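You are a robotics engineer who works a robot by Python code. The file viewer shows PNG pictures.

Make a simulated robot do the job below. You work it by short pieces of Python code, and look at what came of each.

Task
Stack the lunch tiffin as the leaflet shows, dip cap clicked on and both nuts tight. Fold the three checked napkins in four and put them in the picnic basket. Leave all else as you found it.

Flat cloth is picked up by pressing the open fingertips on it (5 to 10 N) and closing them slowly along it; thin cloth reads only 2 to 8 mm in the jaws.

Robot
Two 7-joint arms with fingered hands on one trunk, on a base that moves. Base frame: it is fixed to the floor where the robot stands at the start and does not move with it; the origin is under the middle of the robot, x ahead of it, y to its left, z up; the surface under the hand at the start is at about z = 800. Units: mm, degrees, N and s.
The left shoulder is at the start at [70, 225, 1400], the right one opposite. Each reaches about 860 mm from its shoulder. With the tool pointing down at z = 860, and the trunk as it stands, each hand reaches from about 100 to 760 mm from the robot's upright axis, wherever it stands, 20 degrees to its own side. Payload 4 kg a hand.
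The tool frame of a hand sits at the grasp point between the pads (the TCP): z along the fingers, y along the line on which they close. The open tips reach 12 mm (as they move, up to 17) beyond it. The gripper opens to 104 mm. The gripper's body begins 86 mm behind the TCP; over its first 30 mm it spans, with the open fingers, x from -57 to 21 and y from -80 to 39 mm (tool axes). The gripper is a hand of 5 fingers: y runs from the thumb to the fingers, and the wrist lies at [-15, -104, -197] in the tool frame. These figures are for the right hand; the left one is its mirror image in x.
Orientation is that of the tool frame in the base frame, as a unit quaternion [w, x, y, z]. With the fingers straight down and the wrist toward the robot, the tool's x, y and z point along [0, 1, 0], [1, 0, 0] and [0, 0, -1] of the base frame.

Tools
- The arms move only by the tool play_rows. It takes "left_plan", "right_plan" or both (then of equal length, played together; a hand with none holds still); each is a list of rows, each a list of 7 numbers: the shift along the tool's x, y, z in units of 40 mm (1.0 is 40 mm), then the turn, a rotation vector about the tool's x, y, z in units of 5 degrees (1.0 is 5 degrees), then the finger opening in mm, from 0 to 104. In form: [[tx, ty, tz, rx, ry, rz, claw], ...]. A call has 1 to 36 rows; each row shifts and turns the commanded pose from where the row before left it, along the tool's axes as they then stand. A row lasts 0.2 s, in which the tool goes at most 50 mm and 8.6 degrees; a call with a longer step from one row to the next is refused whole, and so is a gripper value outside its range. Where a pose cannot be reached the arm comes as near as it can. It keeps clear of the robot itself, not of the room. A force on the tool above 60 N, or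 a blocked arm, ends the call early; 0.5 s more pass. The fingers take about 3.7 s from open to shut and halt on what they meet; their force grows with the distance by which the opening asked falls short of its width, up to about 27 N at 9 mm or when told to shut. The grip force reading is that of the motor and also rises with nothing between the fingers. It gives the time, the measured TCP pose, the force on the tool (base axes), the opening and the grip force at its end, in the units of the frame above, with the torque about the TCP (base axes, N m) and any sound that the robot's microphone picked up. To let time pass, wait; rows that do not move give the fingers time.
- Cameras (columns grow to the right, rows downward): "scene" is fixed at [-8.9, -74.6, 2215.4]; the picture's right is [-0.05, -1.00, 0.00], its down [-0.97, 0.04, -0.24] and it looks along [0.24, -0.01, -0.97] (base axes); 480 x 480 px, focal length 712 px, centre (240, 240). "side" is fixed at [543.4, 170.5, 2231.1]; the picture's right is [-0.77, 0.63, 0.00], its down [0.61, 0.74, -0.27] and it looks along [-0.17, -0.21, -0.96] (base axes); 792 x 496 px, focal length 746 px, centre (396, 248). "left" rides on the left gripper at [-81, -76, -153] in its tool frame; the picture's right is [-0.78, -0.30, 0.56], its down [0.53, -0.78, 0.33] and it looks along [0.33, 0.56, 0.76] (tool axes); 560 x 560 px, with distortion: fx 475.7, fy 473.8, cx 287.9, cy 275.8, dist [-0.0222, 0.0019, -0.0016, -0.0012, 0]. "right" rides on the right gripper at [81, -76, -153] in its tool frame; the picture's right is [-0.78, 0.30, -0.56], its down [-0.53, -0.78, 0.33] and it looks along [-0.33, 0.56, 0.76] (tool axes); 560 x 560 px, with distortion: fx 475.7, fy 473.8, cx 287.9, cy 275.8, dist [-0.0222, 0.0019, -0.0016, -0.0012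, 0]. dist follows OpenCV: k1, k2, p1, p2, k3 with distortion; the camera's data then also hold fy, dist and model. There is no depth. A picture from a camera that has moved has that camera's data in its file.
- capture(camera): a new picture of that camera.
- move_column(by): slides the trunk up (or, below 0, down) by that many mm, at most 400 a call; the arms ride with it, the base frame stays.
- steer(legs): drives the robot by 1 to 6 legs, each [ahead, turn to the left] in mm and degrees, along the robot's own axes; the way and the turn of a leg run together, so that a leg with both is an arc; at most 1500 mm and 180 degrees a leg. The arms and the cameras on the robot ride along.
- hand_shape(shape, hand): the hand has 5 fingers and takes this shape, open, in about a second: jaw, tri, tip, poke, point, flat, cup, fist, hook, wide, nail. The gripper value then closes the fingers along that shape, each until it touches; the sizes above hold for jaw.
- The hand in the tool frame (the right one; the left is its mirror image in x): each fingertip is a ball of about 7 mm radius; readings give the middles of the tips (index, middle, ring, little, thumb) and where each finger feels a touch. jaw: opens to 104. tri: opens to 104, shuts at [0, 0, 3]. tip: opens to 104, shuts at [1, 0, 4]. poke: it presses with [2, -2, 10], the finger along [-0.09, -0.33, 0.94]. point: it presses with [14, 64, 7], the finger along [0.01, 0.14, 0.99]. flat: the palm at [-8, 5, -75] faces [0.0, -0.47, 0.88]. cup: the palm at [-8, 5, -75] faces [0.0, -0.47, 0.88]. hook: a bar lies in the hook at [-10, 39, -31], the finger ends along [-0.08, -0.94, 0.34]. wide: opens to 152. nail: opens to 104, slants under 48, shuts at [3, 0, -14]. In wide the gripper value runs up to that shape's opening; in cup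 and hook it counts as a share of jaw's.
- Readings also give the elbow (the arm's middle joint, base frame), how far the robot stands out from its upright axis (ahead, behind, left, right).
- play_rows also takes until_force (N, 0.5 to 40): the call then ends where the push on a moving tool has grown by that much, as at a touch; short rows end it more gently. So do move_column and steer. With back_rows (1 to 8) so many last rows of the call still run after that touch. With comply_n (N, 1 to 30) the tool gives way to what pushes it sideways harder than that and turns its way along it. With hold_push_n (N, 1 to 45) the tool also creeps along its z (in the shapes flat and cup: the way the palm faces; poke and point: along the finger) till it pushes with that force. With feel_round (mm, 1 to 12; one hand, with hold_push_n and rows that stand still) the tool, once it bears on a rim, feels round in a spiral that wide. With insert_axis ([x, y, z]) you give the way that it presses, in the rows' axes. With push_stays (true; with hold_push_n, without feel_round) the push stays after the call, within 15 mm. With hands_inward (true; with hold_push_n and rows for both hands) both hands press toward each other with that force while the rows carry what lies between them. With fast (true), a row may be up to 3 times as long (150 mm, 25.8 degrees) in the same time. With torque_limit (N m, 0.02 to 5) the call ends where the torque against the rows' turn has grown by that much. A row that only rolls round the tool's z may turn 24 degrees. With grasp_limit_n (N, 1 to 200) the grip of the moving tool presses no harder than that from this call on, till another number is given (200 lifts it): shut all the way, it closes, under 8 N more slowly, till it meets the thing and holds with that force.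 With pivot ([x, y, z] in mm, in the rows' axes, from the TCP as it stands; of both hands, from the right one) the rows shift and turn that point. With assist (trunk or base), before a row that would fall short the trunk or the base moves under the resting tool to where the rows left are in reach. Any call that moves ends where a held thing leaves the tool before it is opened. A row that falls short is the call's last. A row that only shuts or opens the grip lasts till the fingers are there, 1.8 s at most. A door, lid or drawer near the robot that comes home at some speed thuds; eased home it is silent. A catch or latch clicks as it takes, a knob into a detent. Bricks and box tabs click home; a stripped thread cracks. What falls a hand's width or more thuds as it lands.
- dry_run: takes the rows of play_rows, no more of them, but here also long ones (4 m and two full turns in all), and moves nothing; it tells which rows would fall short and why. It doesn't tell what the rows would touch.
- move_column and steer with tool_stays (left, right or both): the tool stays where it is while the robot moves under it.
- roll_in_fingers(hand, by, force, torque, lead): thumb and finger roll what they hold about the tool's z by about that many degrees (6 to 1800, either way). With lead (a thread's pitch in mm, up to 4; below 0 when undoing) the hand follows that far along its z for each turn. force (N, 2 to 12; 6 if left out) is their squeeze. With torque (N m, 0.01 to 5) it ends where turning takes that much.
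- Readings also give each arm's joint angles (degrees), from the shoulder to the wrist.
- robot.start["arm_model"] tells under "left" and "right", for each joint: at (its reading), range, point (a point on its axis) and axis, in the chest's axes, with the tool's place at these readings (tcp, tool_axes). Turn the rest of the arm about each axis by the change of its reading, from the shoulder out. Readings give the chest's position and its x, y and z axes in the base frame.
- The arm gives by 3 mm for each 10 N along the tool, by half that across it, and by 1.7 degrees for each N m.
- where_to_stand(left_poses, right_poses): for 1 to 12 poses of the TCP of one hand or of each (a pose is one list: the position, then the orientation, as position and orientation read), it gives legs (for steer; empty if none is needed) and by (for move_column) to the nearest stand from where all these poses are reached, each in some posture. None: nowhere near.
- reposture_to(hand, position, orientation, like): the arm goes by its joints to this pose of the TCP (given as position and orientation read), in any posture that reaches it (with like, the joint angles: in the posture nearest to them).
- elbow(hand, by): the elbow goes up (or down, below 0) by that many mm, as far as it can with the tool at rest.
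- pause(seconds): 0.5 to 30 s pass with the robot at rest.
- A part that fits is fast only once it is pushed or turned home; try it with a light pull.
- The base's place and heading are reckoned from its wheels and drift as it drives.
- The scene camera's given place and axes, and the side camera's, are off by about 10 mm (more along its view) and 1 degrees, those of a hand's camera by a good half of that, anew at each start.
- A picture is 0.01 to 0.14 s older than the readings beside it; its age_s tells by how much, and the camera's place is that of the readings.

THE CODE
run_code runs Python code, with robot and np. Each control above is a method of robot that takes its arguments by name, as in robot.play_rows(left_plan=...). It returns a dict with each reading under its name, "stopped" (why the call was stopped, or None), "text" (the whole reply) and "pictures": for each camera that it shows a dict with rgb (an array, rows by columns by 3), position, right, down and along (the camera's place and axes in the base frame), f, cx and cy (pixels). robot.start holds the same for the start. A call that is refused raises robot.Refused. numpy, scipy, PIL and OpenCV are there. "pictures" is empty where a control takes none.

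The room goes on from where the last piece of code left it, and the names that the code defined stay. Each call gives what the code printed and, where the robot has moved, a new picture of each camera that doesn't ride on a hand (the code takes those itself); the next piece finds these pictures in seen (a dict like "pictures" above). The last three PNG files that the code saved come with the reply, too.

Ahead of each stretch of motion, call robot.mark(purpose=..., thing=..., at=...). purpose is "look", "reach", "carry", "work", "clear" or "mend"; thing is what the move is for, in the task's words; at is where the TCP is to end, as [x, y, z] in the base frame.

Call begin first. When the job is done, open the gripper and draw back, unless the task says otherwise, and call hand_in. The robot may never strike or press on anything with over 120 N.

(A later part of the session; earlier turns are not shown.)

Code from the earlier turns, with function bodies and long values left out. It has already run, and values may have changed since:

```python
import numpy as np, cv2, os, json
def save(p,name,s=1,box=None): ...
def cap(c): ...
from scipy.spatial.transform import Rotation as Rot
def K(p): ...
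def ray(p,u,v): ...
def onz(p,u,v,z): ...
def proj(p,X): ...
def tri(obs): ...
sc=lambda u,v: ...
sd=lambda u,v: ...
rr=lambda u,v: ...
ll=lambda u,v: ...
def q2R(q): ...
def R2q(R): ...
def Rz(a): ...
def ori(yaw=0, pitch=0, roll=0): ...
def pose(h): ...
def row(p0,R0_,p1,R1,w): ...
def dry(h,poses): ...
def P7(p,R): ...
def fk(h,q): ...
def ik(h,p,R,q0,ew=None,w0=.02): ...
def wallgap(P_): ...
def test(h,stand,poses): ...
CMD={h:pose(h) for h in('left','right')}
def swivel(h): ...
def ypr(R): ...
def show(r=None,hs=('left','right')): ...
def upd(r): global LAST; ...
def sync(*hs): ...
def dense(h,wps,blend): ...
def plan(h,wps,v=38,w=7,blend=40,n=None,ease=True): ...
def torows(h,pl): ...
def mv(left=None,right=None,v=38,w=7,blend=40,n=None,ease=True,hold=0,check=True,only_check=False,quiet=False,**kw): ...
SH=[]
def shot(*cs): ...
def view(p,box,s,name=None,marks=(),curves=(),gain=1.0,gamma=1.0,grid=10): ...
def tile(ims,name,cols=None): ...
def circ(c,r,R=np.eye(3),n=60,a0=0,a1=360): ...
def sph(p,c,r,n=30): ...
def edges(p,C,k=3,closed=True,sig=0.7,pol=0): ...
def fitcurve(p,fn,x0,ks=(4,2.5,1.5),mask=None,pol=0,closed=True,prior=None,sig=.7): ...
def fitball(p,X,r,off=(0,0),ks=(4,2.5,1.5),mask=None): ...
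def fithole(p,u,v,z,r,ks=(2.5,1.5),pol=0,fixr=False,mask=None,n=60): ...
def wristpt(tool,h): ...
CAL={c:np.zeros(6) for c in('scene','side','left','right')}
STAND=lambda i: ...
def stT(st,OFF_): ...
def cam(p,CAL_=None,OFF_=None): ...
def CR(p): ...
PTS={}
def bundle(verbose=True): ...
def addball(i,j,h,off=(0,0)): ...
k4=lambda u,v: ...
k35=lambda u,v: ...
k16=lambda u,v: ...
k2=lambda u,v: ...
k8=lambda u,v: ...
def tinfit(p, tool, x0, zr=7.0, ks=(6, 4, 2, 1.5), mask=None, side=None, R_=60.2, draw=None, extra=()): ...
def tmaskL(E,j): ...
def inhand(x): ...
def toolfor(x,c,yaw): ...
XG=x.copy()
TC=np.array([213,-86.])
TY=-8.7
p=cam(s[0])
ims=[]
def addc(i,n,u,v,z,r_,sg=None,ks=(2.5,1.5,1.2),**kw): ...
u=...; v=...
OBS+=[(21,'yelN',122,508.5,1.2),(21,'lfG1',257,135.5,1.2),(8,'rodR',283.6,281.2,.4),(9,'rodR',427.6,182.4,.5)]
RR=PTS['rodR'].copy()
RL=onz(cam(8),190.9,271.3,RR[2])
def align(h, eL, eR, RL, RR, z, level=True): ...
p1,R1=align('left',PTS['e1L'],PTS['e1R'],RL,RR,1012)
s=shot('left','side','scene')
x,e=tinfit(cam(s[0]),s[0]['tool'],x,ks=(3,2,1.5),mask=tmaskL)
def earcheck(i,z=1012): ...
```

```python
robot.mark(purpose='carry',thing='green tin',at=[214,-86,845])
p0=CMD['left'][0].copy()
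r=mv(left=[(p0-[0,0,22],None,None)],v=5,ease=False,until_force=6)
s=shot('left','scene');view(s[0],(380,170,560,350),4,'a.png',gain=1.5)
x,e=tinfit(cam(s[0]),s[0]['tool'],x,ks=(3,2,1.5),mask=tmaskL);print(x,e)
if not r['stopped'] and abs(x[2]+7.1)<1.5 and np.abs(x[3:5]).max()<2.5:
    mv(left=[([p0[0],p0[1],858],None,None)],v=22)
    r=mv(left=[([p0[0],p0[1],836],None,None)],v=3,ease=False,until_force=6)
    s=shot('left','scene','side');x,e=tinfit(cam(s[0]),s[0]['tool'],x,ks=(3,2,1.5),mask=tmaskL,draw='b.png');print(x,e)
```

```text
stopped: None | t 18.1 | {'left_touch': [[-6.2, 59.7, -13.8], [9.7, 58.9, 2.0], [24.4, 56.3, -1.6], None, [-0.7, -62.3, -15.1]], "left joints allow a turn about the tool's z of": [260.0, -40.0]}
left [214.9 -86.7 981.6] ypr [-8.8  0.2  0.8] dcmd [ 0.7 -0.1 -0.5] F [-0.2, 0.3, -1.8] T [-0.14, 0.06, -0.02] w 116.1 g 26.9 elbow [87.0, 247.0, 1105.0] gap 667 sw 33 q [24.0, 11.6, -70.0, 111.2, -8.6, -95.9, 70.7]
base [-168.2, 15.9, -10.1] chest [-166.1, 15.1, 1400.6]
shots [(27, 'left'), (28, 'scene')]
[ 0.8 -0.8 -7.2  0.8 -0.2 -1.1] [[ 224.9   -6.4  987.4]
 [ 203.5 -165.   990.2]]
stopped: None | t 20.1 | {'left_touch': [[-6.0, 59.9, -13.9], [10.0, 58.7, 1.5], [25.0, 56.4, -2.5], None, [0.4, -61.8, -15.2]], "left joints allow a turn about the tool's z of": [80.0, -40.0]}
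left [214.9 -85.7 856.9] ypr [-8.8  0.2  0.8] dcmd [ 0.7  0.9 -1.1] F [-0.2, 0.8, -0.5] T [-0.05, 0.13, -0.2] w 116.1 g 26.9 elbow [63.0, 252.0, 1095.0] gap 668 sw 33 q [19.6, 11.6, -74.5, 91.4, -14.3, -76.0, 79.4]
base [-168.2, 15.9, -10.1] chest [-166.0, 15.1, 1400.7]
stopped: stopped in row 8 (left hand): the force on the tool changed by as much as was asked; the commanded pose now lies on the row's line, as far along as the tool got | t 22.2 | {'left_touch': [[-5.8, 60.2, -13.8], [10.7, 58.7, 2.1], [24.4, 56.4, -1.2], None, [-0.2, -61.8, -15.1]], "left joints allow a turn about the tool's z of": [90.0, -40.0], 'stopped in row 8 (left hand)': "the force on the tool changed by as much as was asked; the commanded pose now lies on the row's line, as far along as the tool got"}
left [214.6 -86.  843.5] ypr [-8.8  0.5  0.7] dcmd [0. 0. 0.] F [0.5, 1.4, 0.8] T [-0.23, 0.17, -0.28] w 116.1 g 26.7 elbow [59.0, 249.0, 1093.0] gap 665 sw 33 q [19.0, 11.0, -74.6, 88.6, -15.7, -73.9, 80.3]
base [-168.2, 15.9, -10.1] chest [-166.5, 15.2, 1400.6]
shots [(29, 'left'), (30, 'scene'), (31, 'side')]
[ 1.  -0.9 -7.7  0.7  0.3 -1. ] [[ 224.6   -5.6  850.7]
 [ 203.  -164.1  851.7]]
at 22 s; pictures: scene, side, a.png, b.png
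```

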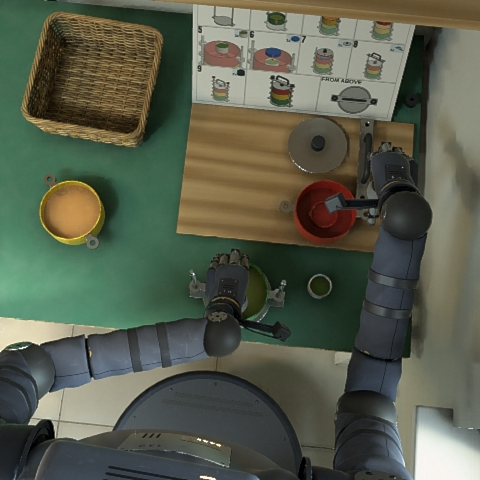

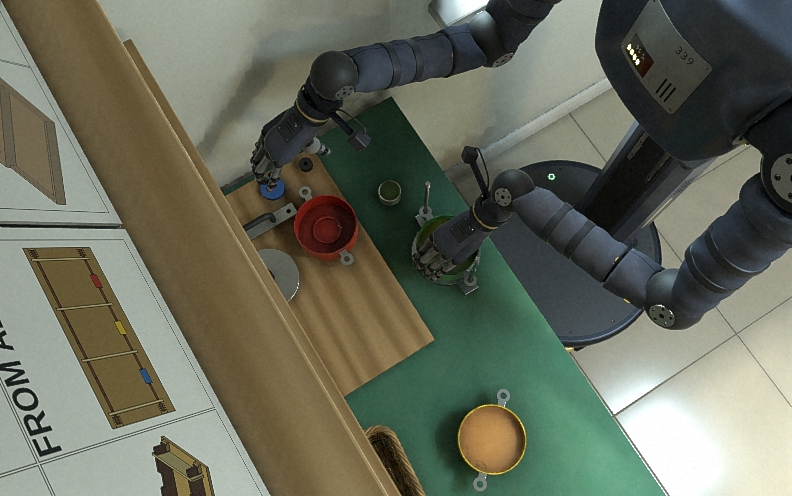

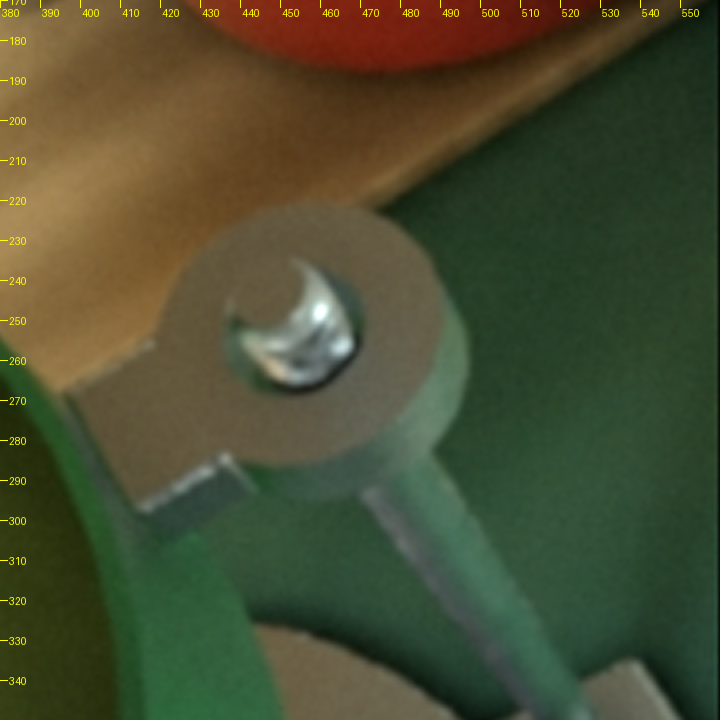

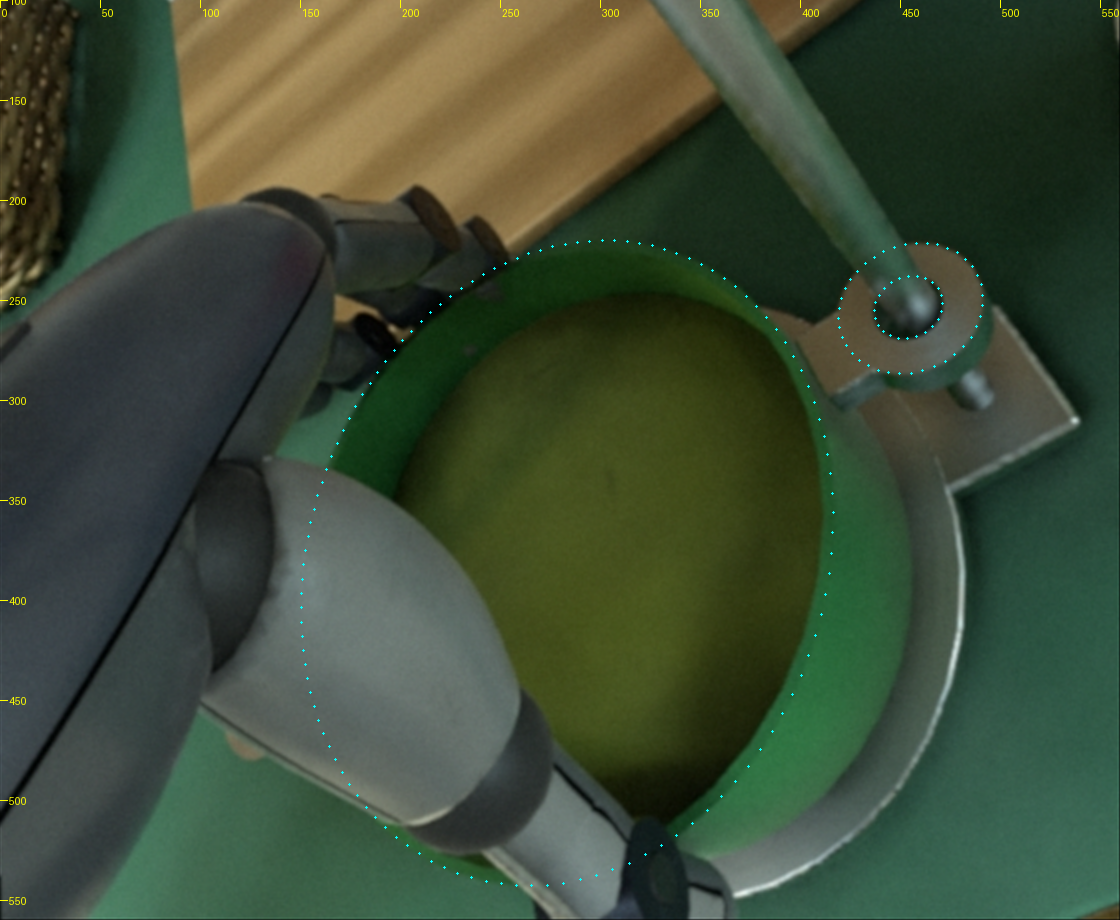

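```python
print([onz(cam(8),u,v,z) for z in(800,900) for u,v in[(137,146),(24,115),(162,36),(50,12),(60,135)]])
Y=(PTS['yelF']+PTS['yelN'])/2;d=PTS['yelF']-PTS['yelN'];yy=np.degrees(np.arctan2(d[1],d[0]))-90;print(Y,yy)
Ry=ori(yy);py=np.array([Y[0],Y[1],836])-Ry@[1.5,0,0]
robot.mark(purpose='clear',thing='green tin',at=[225,-86,1020])
mv(left=[(None,None,144)],hold=1,quiet=True)
robot.mark(purpose='reach',thing='yellow tin',at=py.round().tolist())
p0=CMD['left'][0].copy()
mv(left=[(p0+[0,0,60],None,148),(p0+[25,-4,200],None,None),([330,100,1035],ori(-30),None),(py+[0,0,130],Ry,None),(py+[0,0,50],Ry,None)],blend=45)
s=shot('left','side','scene');p=cam(s[0])
view(p,(0,0,560,560),1.8,'a.png',curves=[proj(p,circ([Y[0],Y[1],Y[2]+7],60.3,n=120))],marks=proj(p,[PTS['yelF'],PTS['yelN']]),gain=1.3,grid=50)
```

```text
[array([534. , 111.5, 800. ]), array([611.3, 349.3, 800. ]), array([785.7,  56.5, 800. ]), array([851.4, 300.6, 800. ]), array([563.8, 272.6, 800. ]), array([495.5,  98.4, 900. ]), array([567.3, 319.2, 900. ]), array([729.3,  47.3, 900. ]), array([790.4, 274. , 900. ]), array([523.2, 247.9, 900. ])]
[386.9 238.3 844.2] -56.68527852347167
stopped: None | t 27.8 | {"left joints allow a turn about the tool's z of": [130.0, -10.0]}
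left [385.6 236.9 884.9] ypr [-56.6   0.2   0.2] dcmd [-0.  -0.6 -1.1] F [0.6, 0.2, 0.9] T [-0.01, 0.08, -0.09] w 147.2 g 0.1 elbow [93.0, 457.0, 1222.0] gap 875 sw 85 q [28.0, 53.5, -55.6, 78.0, 89.2, -34.3, -45.9]
base [-168.2, 15.9, -10.1] chest [-166.3, 15.4, 1401.5]
shots [(32, 'left'), (33, 'side'), (34, 'scene')]
at 28 s; pictures: scene, side, a.png
```

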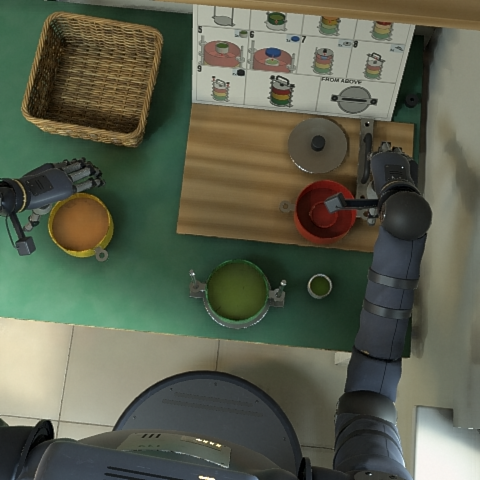

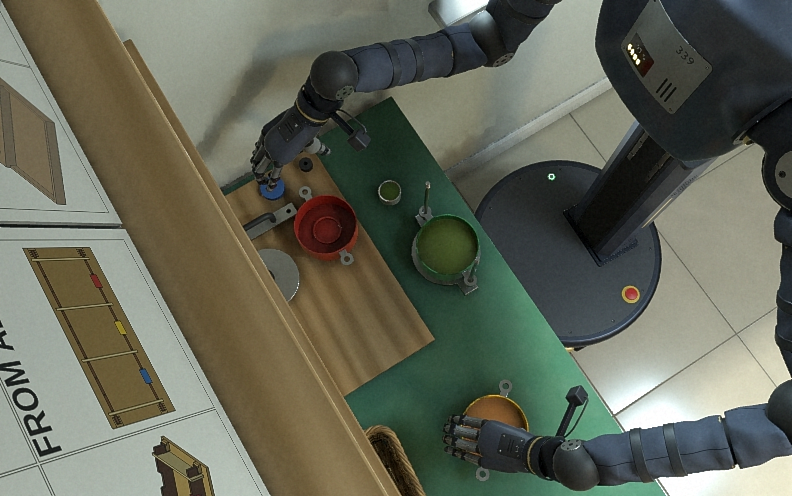

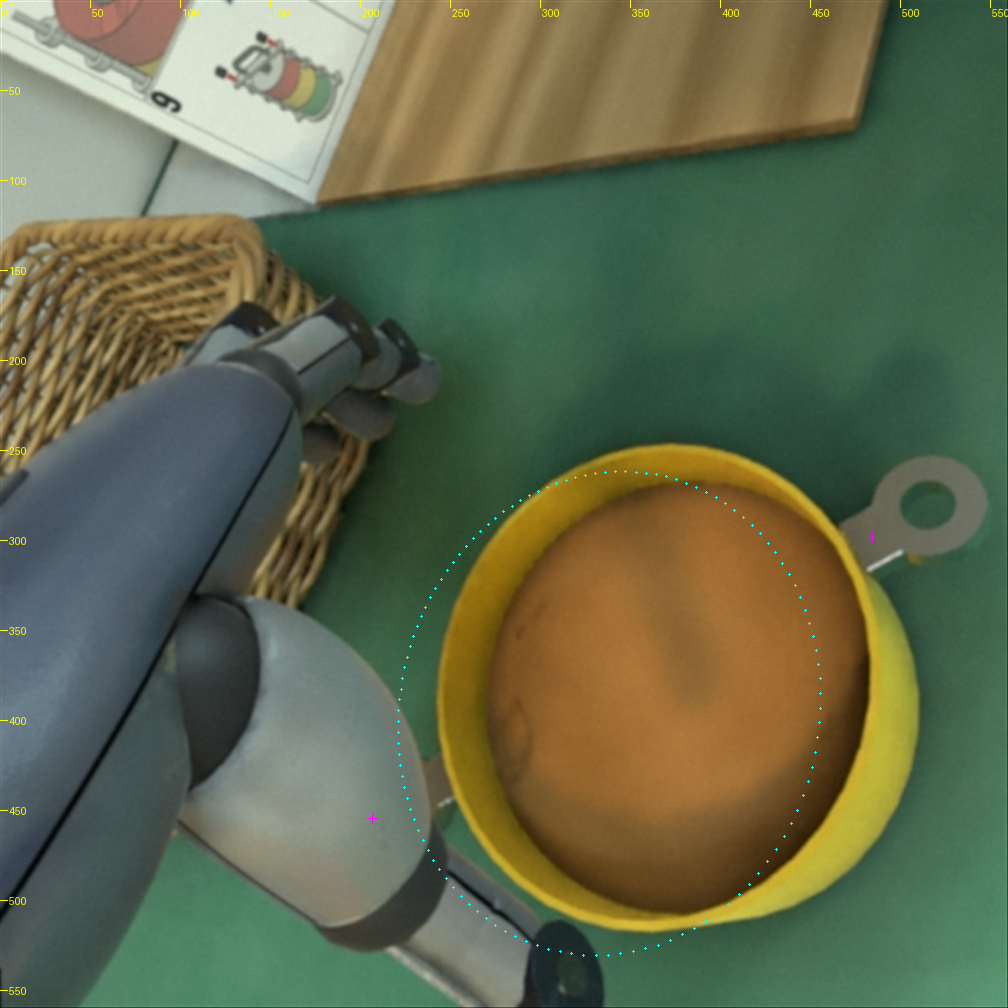

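```python
s2=shot('left','side','scene')
print([(p['id'],p['age_s']) for p in SH[-6:]])
tile([view(SH[i],(20,150,140,280),4,gain=1.2,grid=20) for i in(30,34,37)]+[view(SH[i],(430,366,550,496),4,gain=1.2,grid=20) for i in(31,33,36)],'a.png',3)
p=cam(s2[0]);view(p,(0,0,560,560),1.8,'b.png',curves=[proj(p,circ([Y[0],Y[1],Y[2]+7],60.3,n=120))],gain=1.3,grid=50)
print(LAST['text'])
```

```text
shots [(35, 'left'), (36, 'side'), (37, 'scene')]
[(32, 0.056), (33, 0.066), (34, 0.049), (35, 0.04), (36, 0.062), (37, 0.092)]
time_s: 27.8
left_position: [385.6, 236.9, 884.9]
left_orientation: [0.002, 0.958, 0.287, -0.001]
left_wrist_force: [0.6, 0.2, 0.9]
left_ft_torque: [-0.01, 0.08, -0.09]
left_width: 147.2
left_grip_force: 0.1
left_shape: wide
left_fingertips: [[-5.6, 80.2, -11.9], [11.2, 80.4, -10.9], [28.1, 80.3, -15.5], [43.4, 74.1, -33.3], [-0.7, -81.7, -12.9]]
left_joint angles: [28.0, 53.5, -55.6, 78.0, 89.2, -34.3, -45.9]
left_elbow: [93.0, 457.0, 1222.0]
right_position: [362.6, -328.9, 1011.8]
right_orientation: [0.001, 0.75, 0.662, 0.001]
right_wrist_force: [-0.2, 0.4, -2.2]
right_ft_torque: [-0.11, -0.14, -0.1]
right_width: 103.7
right_grip_force: 0.2
right_shape: jaw
right_fingertips: [[6.5, 58.0, 2.8], [-11.2, 59.1, 3.5], [-28.0, 58.8, 0.1], [-42.6, 56.6, -19.5], [-0.3, -59.2, 1.7]]
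right_joint angles: [17.6, 5.4, 2.3, 97.5, 7.8, -78.3, -4.3]
right_elbow: [-26.0, -271.0, 1095.0]
left joints allow a turn about the tool's z of: [130.0, -10.0]
trunk travel left (down, up): [-896.0, 44.0]
robot x, y, heading: [-168.2, 15.9, -10.1]
stands out: [660.0, 270.0, 560.0, 310.0]
chest position: [-166.3, 15.4, 1401.5]
chest axes: [[0.9848, -0.1739, -0.0002], [0.1739, 0.9848, -0.0001], [0.0002, 0.0001, 1.0]]
at 28 s; pictures: a.png, b.png
```

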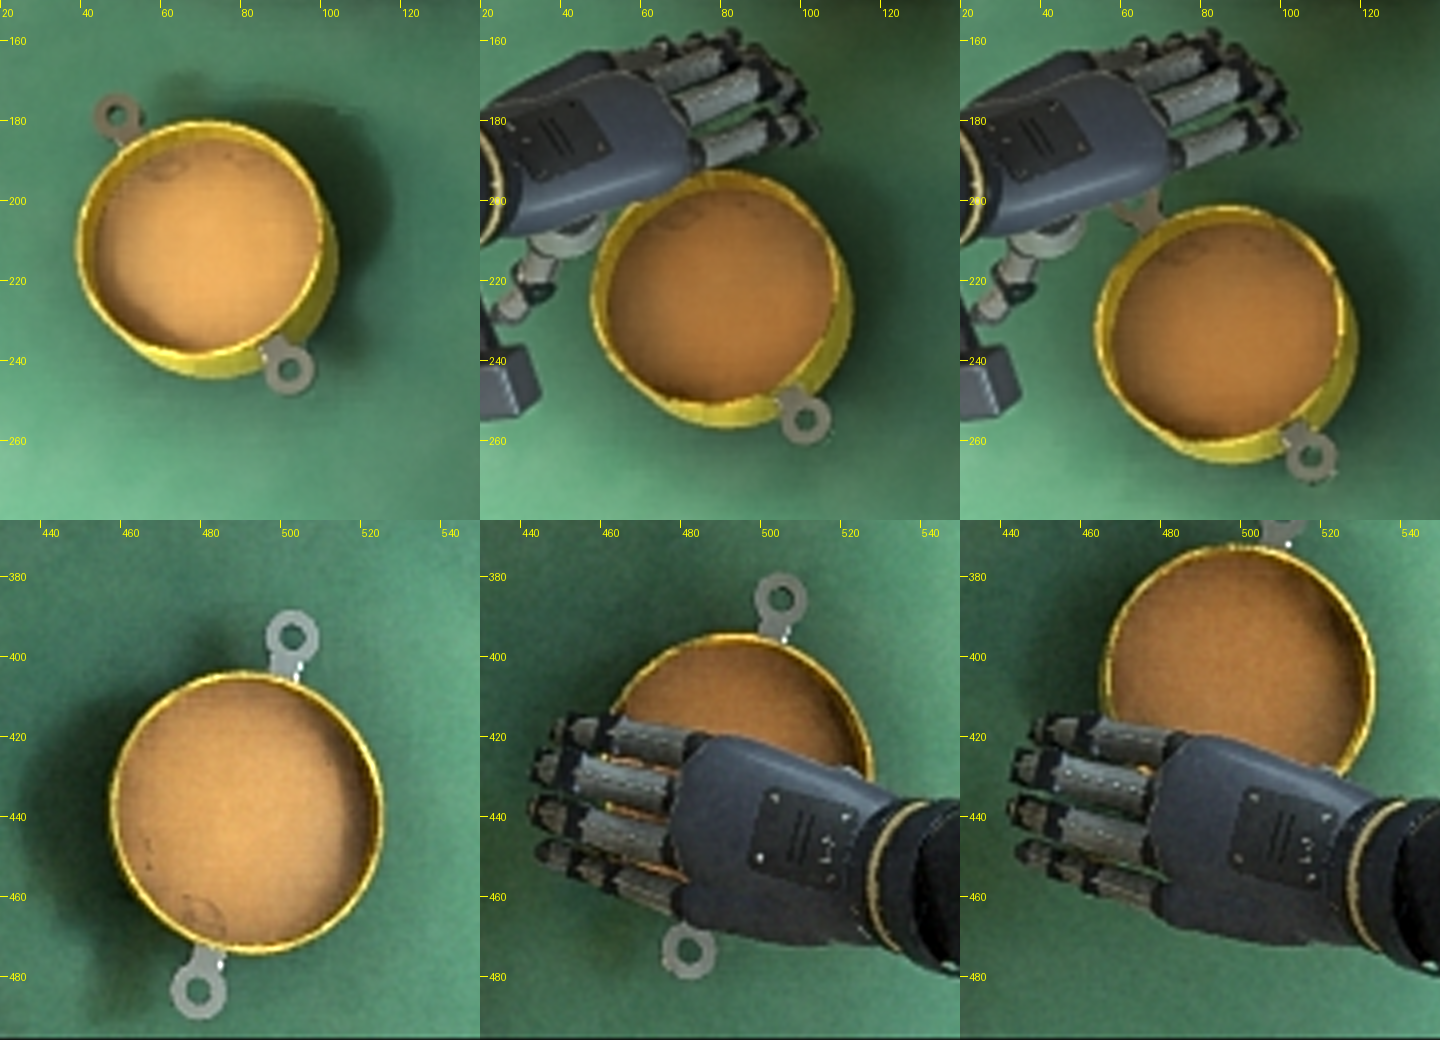

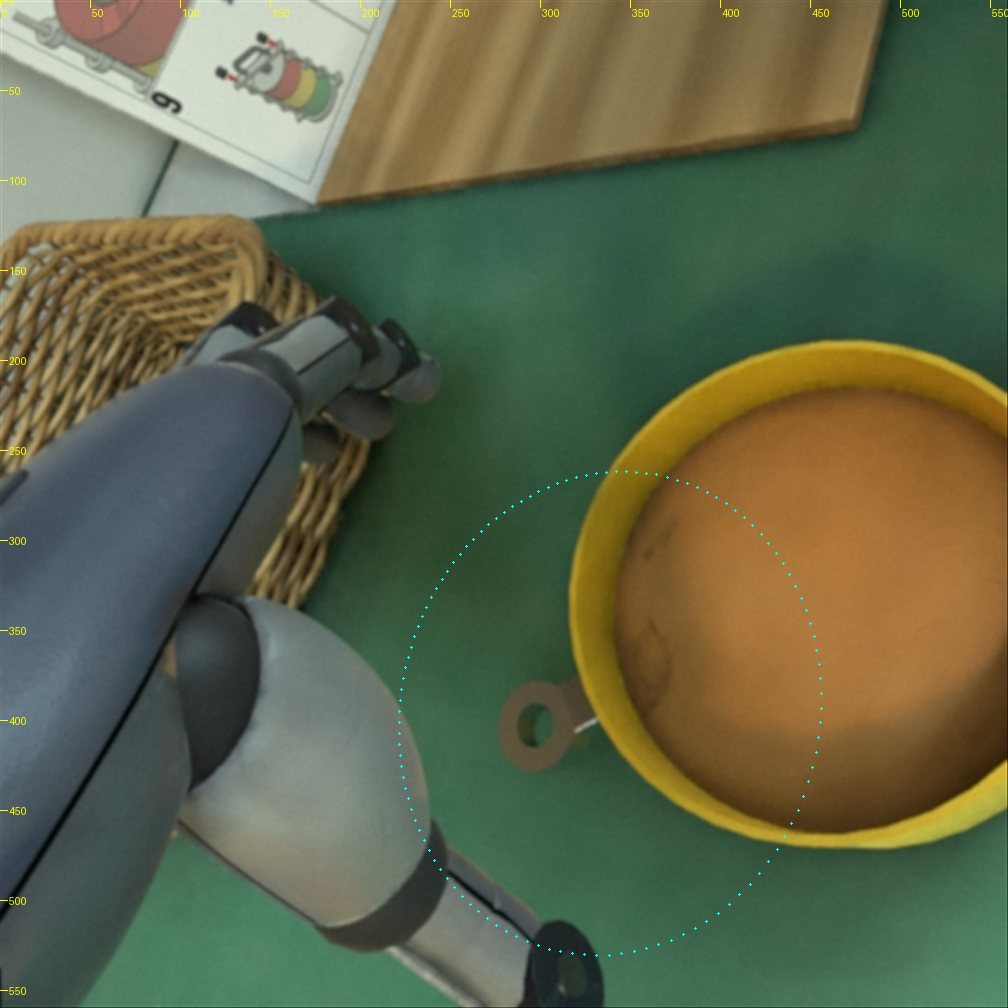

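```python
import time;time.sleep(1)
s=shot('left','side','scene');ims=[]
for i in(35,38): print(fithole(cam(i),296,403,844,12,ks=(3,2,1.5))[2:])
addc(38,'y2F',296,403,844,12,ks=(3,2,1.5));addc(40,'y2N',108,264,844,12.2);addc(39,'y2N',510,364,844,12.2)
for i in(33,34): addball(i,32,'left')
OBS+=[(38,'lfBL',306/1.8,190/1.8,2.),(38,'bLN',857/1.8,117/1.8,1.5),(34,'bLN',176.7,233,.6),(33,'bLN',434,339.5,.6)]
tile(ims,'a.png');bundle(False);print(CAL)
yF=onz(cam(38),*[o[2:4] for o in OBS if isinstance(o[1],str) and o[1]=='y2F'][0],PTS['y2N'][2]);print(yF,PTS['y2N'],np.linalg.norm(yF-PTS['y2N']),PTS['bLN'])
p=cam(38);x_,q=fitcurve(p,lambda x:proj(p,circ([x[0],x[1],x[2]],60.2,n=120)),[*((yF+PTS['y2N'])/2)[:2],851],(5,3,1.5));print(x_,q,(yF+PTS['y2N'])/2)
view(p,(260,160,560,500),3,'b.png',curves=[proj(p,circ(x_,60.2,n=120))])
```

```text
shots [(38, 'left'), (39, 'side'), (40, 'scene')]
(array([403.5, 248. ,  12.1]), np.float64(0.8333333333333334))
(array([403.5, 248. ,  12.1]), np.float64(0.8166666666666667))
y2F 38 [297.1 402.6] [403.5 248.   12.1] 0.82
y2N 40 [107.7 263.9] [275.5 163.3  11.9] 0.75
y2N 39 [510.7 363.7] [270.8 161.   12.2] 0.83
{'scene': array([-1.2,  0.3, 11.9,  0.4, -0.3,  0.6]), 'side': array([ 1.2,  2.6, 11.2, -0.7,  0.2, -0.3]), 'left': array([-0.4, -2.7, -5.7, -0. , -0.4,  0.2]), 'right': array([-1.3, -0.7, -1.8,  0.3, -0.1,  0.6])}
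[395.2 248.5 856.6] [273.  160.9 856.6] 150.28869719790083 [343.6  31.9 803.4]
[336.3 204.2 850.4] 0.6666666666666666 [334.1 204.7 856.6]
at 28 s; pictures: a.png, b.png
```

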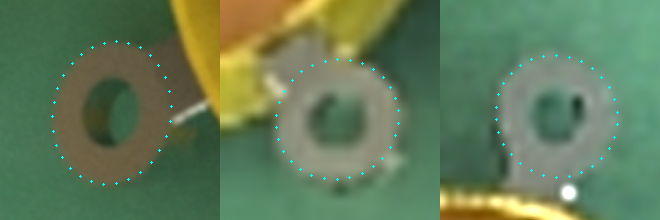

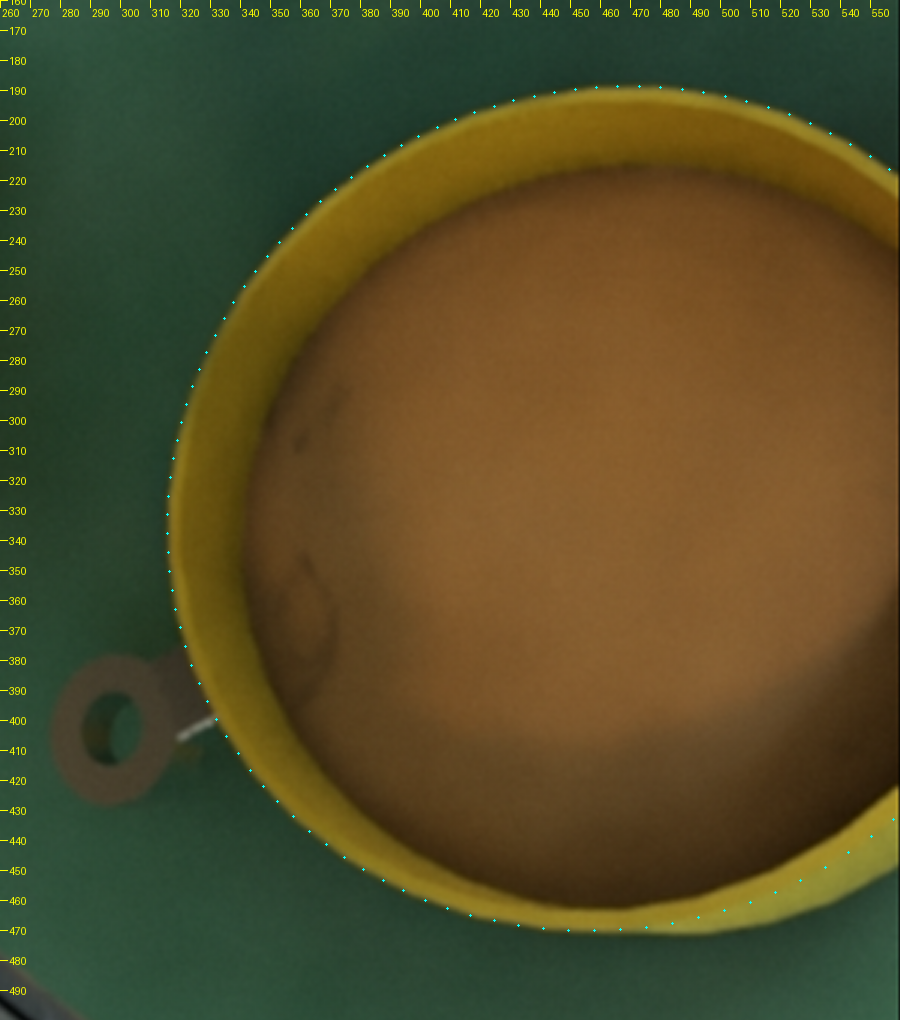

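```python
OBS=[o for o in OBS if not(isinstance(o[1],str) and o[1] in('y2N','y2F'))]
Y=np.array([336.,204,844]);yy=np.degrees(np.arctan2(248-204.2,403.5-336.3))-90;print(yy)
Ry=ori(yy);py=np.array([Y[0],Y[1],836])-Ry@[1.5,0,0]
robot.mark(purpose='reach',thing='yellow tin',at=py.round().tolist())
mv(left=[(py+[0,0,45],Ry,150)],v=25)
s=shot('left','side','scene');p=cam(s[0])
def tm2(E,j): return np.ones(len(E)) if j else (~((E[:,0]<250)&(E[:,1]>370))&~((E[:,1]>480)&(E[:,0]<345)))*np.where((E[:,0]>430)|(E[:,1]>450),.3,1)
x,e=tinfit(p,s[0]['tool'],[1.5,0,37,0,0,0],ks=(10,6,4,2,1.5),mask=tm2,draw='a.png');print(x,e,e.mean(0))
```

```text
-56.904265715491725
stopped: None | t 29.3 | {"left joints allow a turn about the tool's z of": [160.0, 0.0]}
left [334.4 202.9 880.5] ypr [-56.6   0.2   0.1] dcmd [-0.3 -0.3 -0.5] F [0.1, 0.4, 0.5] T [0.03, -0.06, -0.08] w 149.3 g 0.2 elbow [75.0, 470.0, 1224.0] gap 886 sw 88 q [23.4, 56.1, -58.3, 90.0, 73.8, -29.0, -28.1]
base [-168.2, 15.9, -10.1] chest [-166.5, 15.3, 1401.5]
shots [(41, 'left'), (42, 'side'), (43, 'scene')]
[-0.1  4.8 46.5 -6.3 11.  -1.8] [[400.7 244.7 848.9]
 [273.3 152.6 819. ]] [337.  198.6 834. ]
at 29 s; pictures: scene, side, a.png
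```

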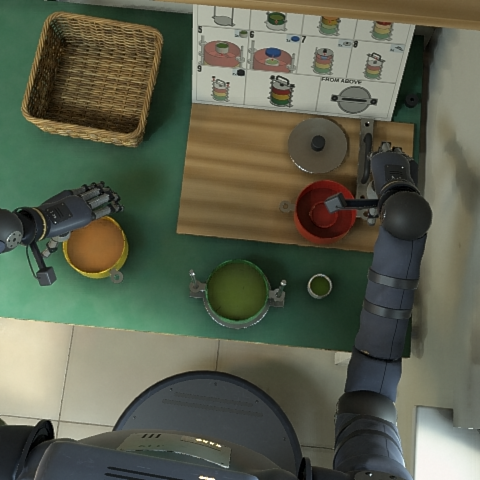

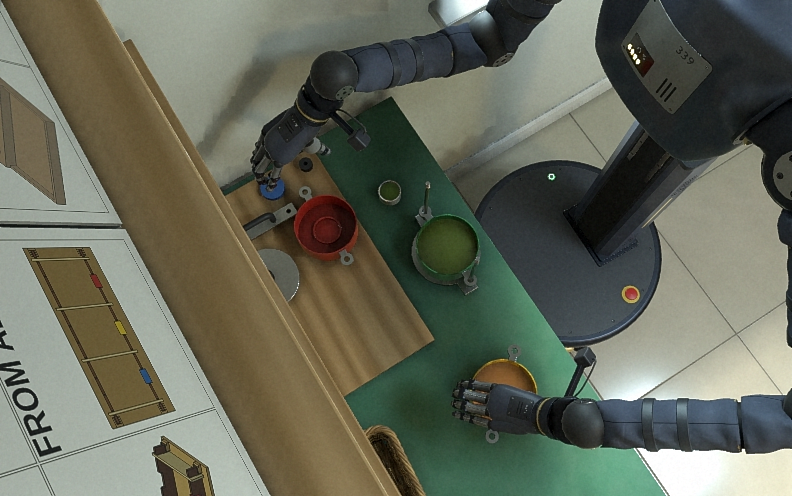

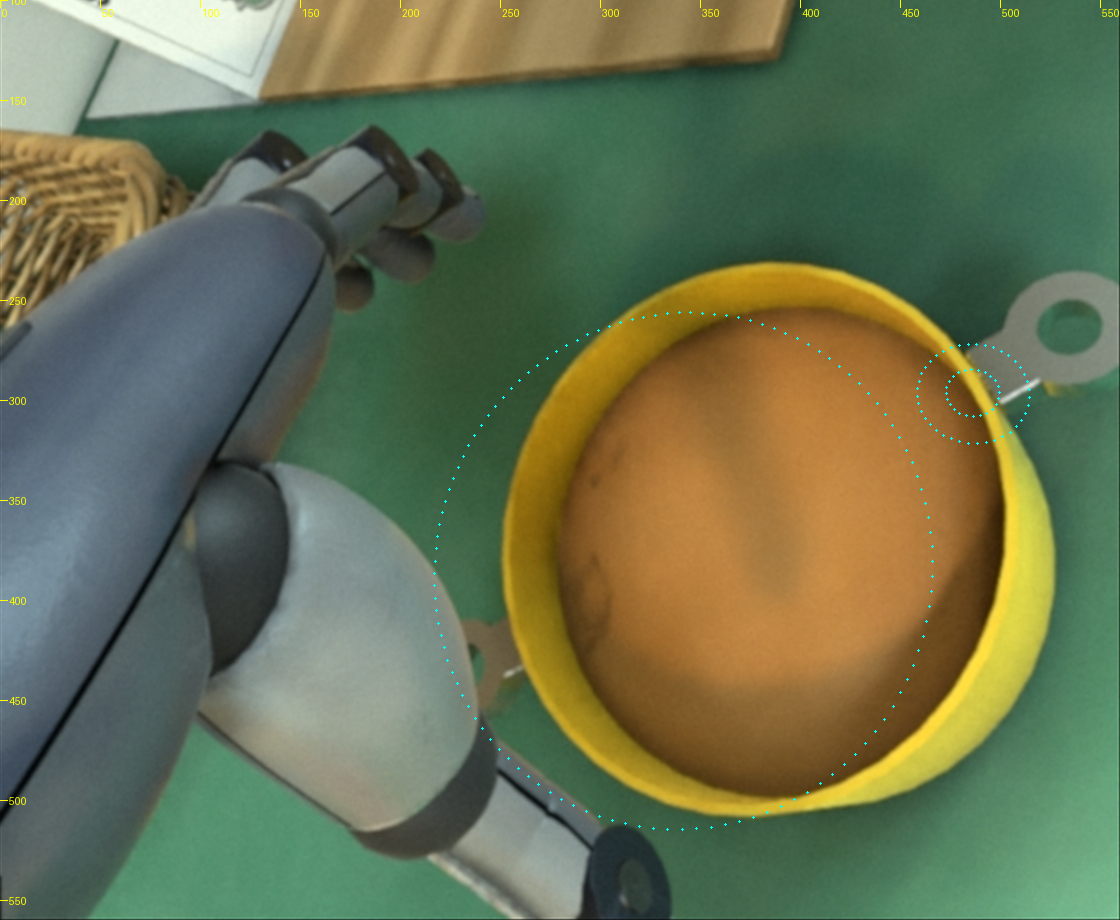

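```python
a=[fithole(cam(i),u,v,844,12.1,ks=(3,2,1.5))[2] for i,u,v in[(41,535,263),(42,514,352),(43,117,277)]];print(a)
upd(robot.pause(seconds=1.0))
s=shot('left','side','scene')
b=[fithole(cam(p),u,v,844,12.1,ks=(3,2,1.5))[2] for p,u,v in zip(s,(535,514,117),(263,352,277))];print(b)
f_=fithole(cam(s[1]),492,437,844,12.1,ks=(3,2,1.5))[2];print(f_)
p=cam(s[0]);x_,q=fitcurve(p,lambda x:proj(p,circ([x[0],x[1],x[2]],60.2,n=120)),[*((f_+b[1])/2)[:2],851],(5,3,1.5));print(x_,q,(f_+b[1])/2)
view(p,(200,200,560,540),3,'b.png',curves=[proj(p,circ(x_,60.2,n=120))])
```

```text
[array([250.1, 146.6,  12. ]), array([252.5, 149.2,   9.8]), array([250.1, 146.8,  12.2])]
shots [(44, 'left'), (45, 'side'), (46, 'scene')]
[array([250.1, 146.6,  12. ]), array([252.5, 149.1,   9.8]), array([250.1, 146.8,  12.1])]
[383.3 234.6  11.8]
[316.3 190.7 850.4] 0.75 [317.9 191.9  10.8]
at 30 s; pictures: scene, side, b.png
```

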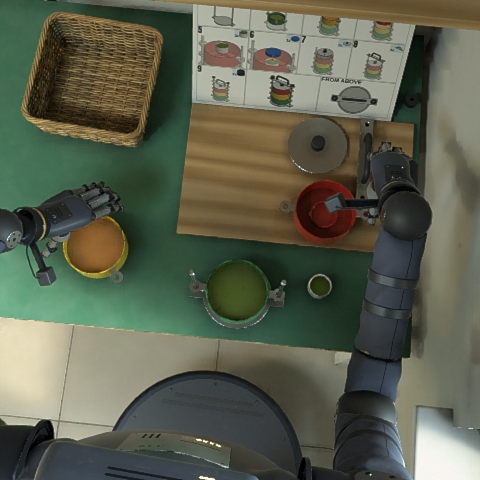

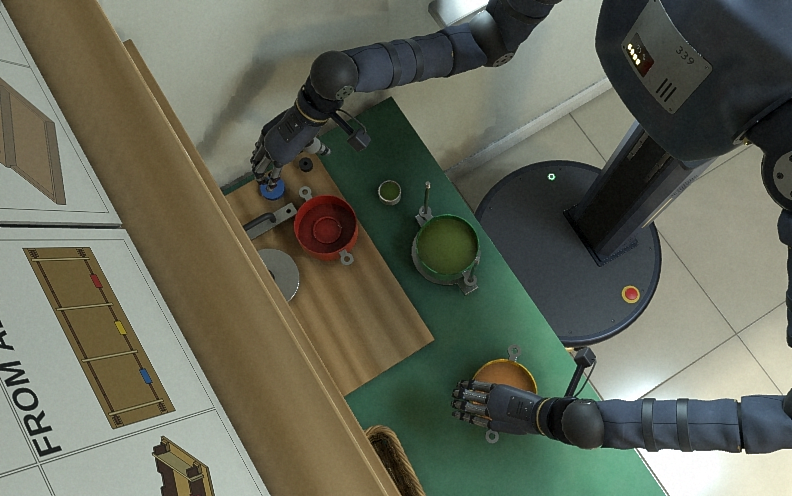

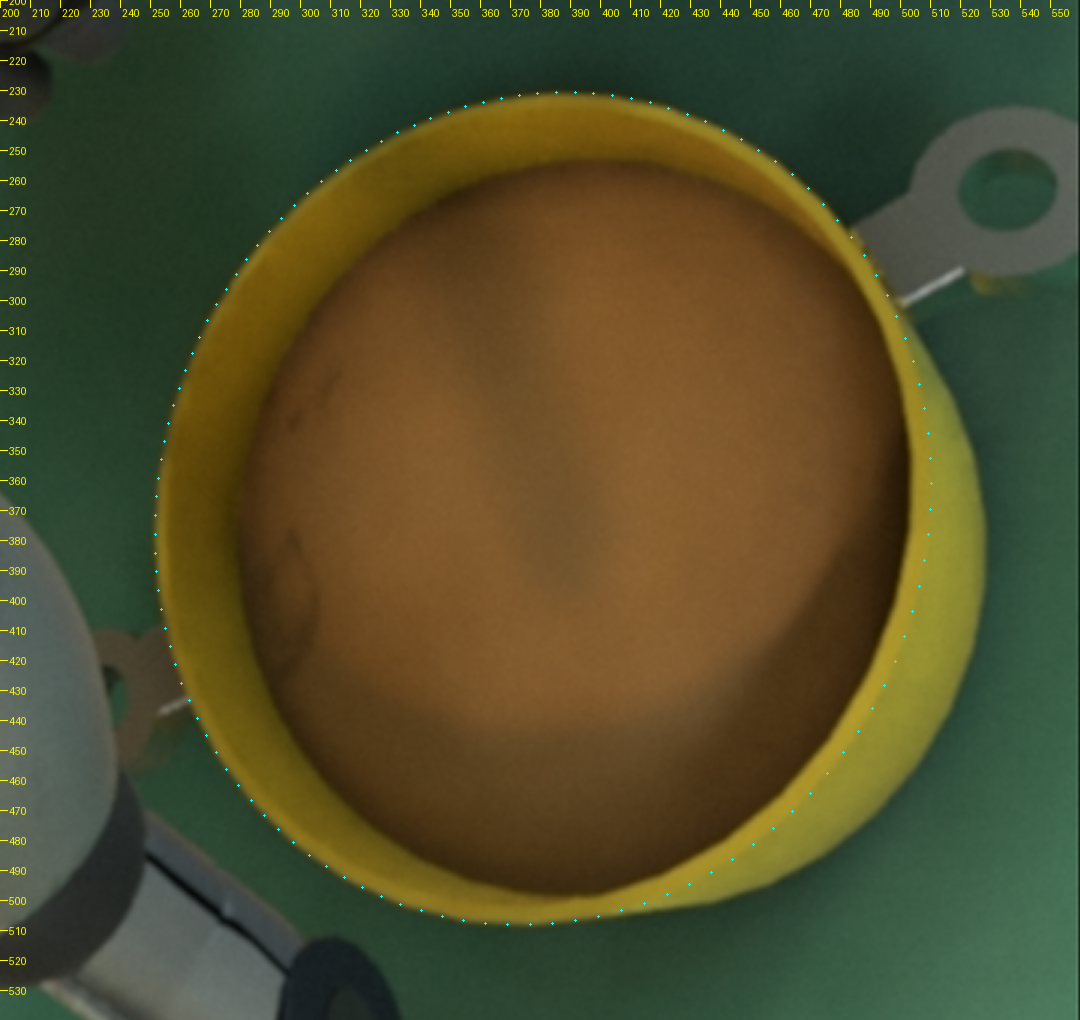

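```python
Y=np.array([316.5,190.7,844]);Ry=ori(-56.6);py=np.array([Y[0],Y[1],835])-Ry@[1.0,0,0]
robot.mark(purpose='reach',thing='yellow tin',at=py.round().tolist())
mv(left=[(py+[0,0,32],Ry,148),(py,Ry,145)],v=20,blend=12)
s=shot('left');x,e=tinfit(cam(s),s['tool'],[1.,0,-9,0,0,0],mask=tmaskL);print(x,e)
assert np.abs(x[:2]-[1,0]).max()<4
mv(left=[(None,None,100)],hold=5)
robot.mark(purpose='carry',thing='yellow tin',at=[213,-86,1005])
mv(left=[(py+[0,0,30],None,None)],v=14)
s=shot('left');x,e=tinfit(cam(s),s['tool'],x,mask=tmaskL,draw='a.png');print(x,e);XY=x.copy()
```

```text
stopped: None | t 31.7 | {"left joints allow a turn about the tool's z of": [160.0, 0.0]}
left [315.6 189.3 834.1] ypr [-56.6   0.2   0.1] dcmd [-0.1 -0.8 -0.9] F [1.4, -2.0, 0.1] T [0.24, 0.3, -0.14] w 145.9 g 0.0 elbow [70.0, 453.0, 1199.0] gap 868 sw 87 q [20.6, 51.3, -60.1, 84.9, 71.2, -24.4, -29.3]
base [-168.2, 15.9, -10.1] chest [-166.4, 15.3, 1401.5]
shots [(47, 'left')]
[ 1.7 -0.  -9.7  2.2 -0.9  0.6] [[384.3 233.6 842.5]
 [249.8 147.  845.1]]
stopped: None | t 33.8 | {'left_mean force': [1.8, -1.73, 2.13], 'left_touch': [[-5.6, 59.2, -13.0], [9.7, 58.8, 1.8], [25.2, 56.1, -2.1], None, [0.8, -61.9, -13.7]], 'right_mean force': [-0.21, -0.06, -1.85], "left joints allow a turn about the tool's z of": [160.0, 0.0]}
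left [316.5 188.6 835.7] ypr [-56.6   0.6   0.1] dcmd [ 0.8 -1.5  0.7] F [2.6, -1.8, 1.8] T [-0.27, -0.02, -0.19] w 119.9 g 14.3 elbow [70.0, 453.0, 1200.0] gap 868 sw 87 q [20.6, 51.4, -60.0, 85.1, 71.6, -24.2, -29.6]
base [-168.2, 15.9, -10.1] chest [-166.5, 14.9, 1401.5]
stopped: None | t 35.1 | {'left_touch': [[-6.8, 60.7, -13.1], [9.3, 59.0, 2.3], [24.6, 56.5, -1.7], None, [-0.8, -62.5, -11.9]], "left joints allow a turn about the tool's z of": [170.0, 0.0]}
left [315.3 190.2 864. ] ypr [-56.6   0.2   0.1] dcmd [-0.4  0.1 -1. ] F [-0.3, 0.7, -2.4] T [-0.09, -0.02, -0.13] w 114.4 g 24.6 elbow [67.0, 466.0, 1214.0] gap 881 sw 87 q [20.7, 54.6, -58.5, 91.1, 67.5, -27.2, -23.4]
base [-168.2, 15.9, -10.1] chest [-166.0, 15.7, 1401.5]
shots [(48, 'left')]
[ 0.7 -0.9 -5.6  1.  -0.5 -0.3] [[382.  235.7 868.8]
 [248.8 147.  870.5]]
at 35 s; pictures: scene, side, a.png
```

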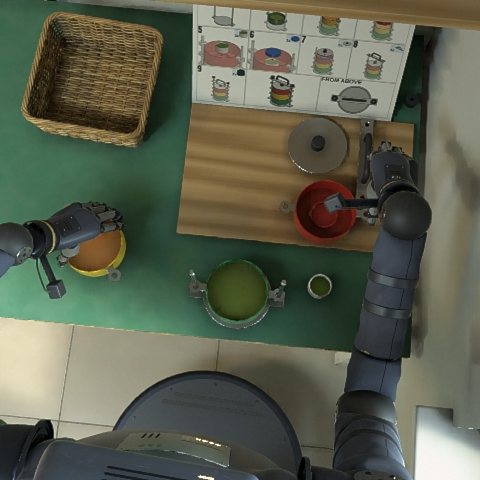

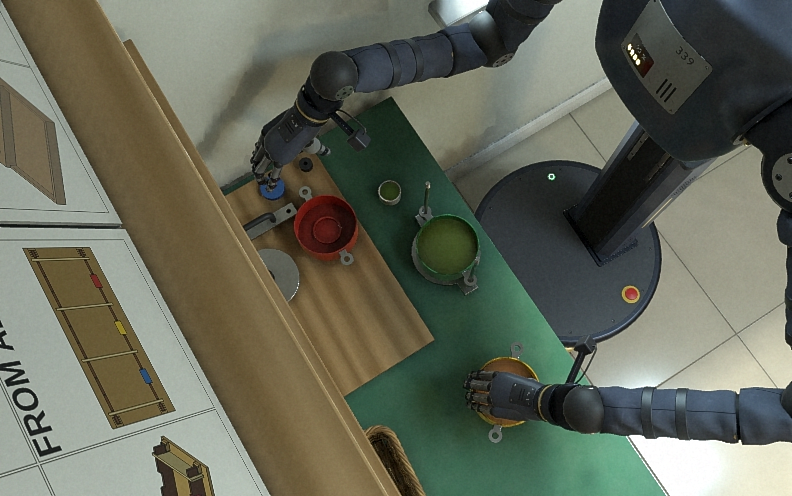

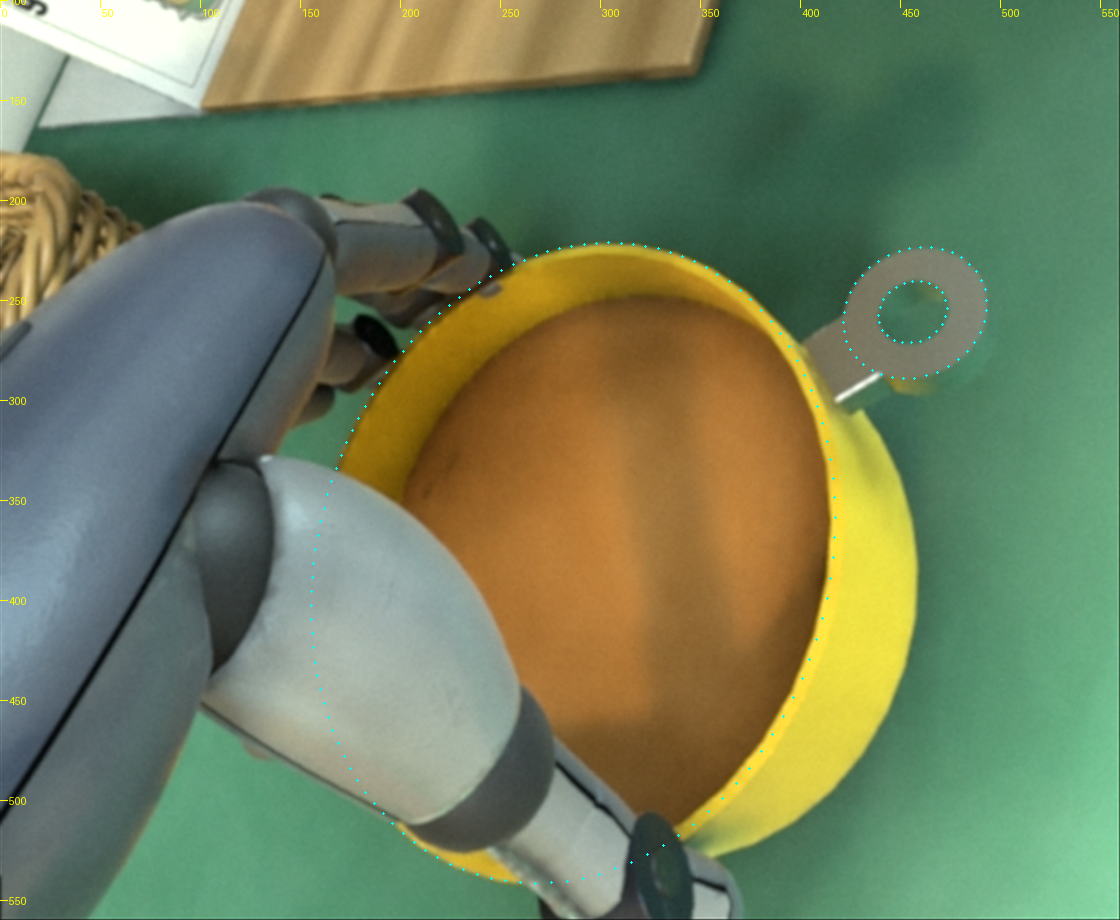

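```python
TC=(RL+RR)/2;TY=np.degrees(np.arctan2(*(RL-RR)[1::-1]))-90;print(TC,TY)
p1,R1=toolfor(XY,[TC[0],TC[1],1015],TY)
mv(left=[([335,150,985],ori(-48),None),([345,-20,1020],ori(-18),None),(p1+[85,-13,8],R1,None),(p1+[0,0,5],R1,None),(p1,R1,None)],v=32,w=6,blend=45)
s=shot('left','side','scene')
x,e=tinfit(cam(s[0]),s[0]['tool'],XY,ks=(3,2,1.5),mask=tmaskL);print(x,e,e[:,:2]-np.array([RL,RR])[:,:2])
tile(earcheck(s[1]['id'],1015)+earcheck(s[2]['id'],1015),'b.png')
view(s[0],(400,190,560,350),5,'a.png',gain=1.5,curves=[proj(cam(s[0]),[[RR[0],RR[1],z] for z in range(851,1002,5)])])
tile([view(SH[i],(180,255,300,335),5,gain=1.3,marks=proj(cam(8),[RL,RR])) for i in(8,46)],'c.png')
```

```text
[ 213.5  -85.7 1001.2] -8.317785347853373
stopped: None | t 38.8 | {'left_touch': [[-7.5, 59.3, -11.7], [10.2, 58.7, 1.1], [24.9, 54.8, -1.2], None, [-1.5, -62.1, -12.3]], "left joints allow a turn about the tool's z of": [260.0, -30.0]}
left [ 214.7  -87.4 1009.2] ypr [-8.6  0.9 -0.4] dcmd [ 0.3 -0.9 -0.2] F [2.3, -1.3, -3.1] T [0.18, 0.34, -0.02] w 114.4 g 27.4 elbow [78.0, 233.0, 1100.0] gap 652 sw 28 q [22.4, 8.7, -66.4, 113.9, -11.4, -100.6, 65.2]
base [-168.2, 15.9, -10.1] chest [-166.4, 15.0, 1401.0]
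shots [(49, 'left'), (50, 'side'), (51, 'scene')]
[ 0.5 -1.8 -7.6  3.1 -0.1 -0.3] [[ 224.5   -7.5 1017.2]
 [ 201.3 -165.8 1016.4]] [[-0.6 -0.8]
 [-0.7 -1.1]]
side ear-rod [ 0.3 -1.4] 0.77
side ear-rod [ 0.8 -1.1] 0.83
scene ear-rod [-0.  -0.6] 0.77
scene ear-rod [-0.5 -0.4] 0.78
at 39 s; pictures: scene, side, b.png, a.png, c.png
```

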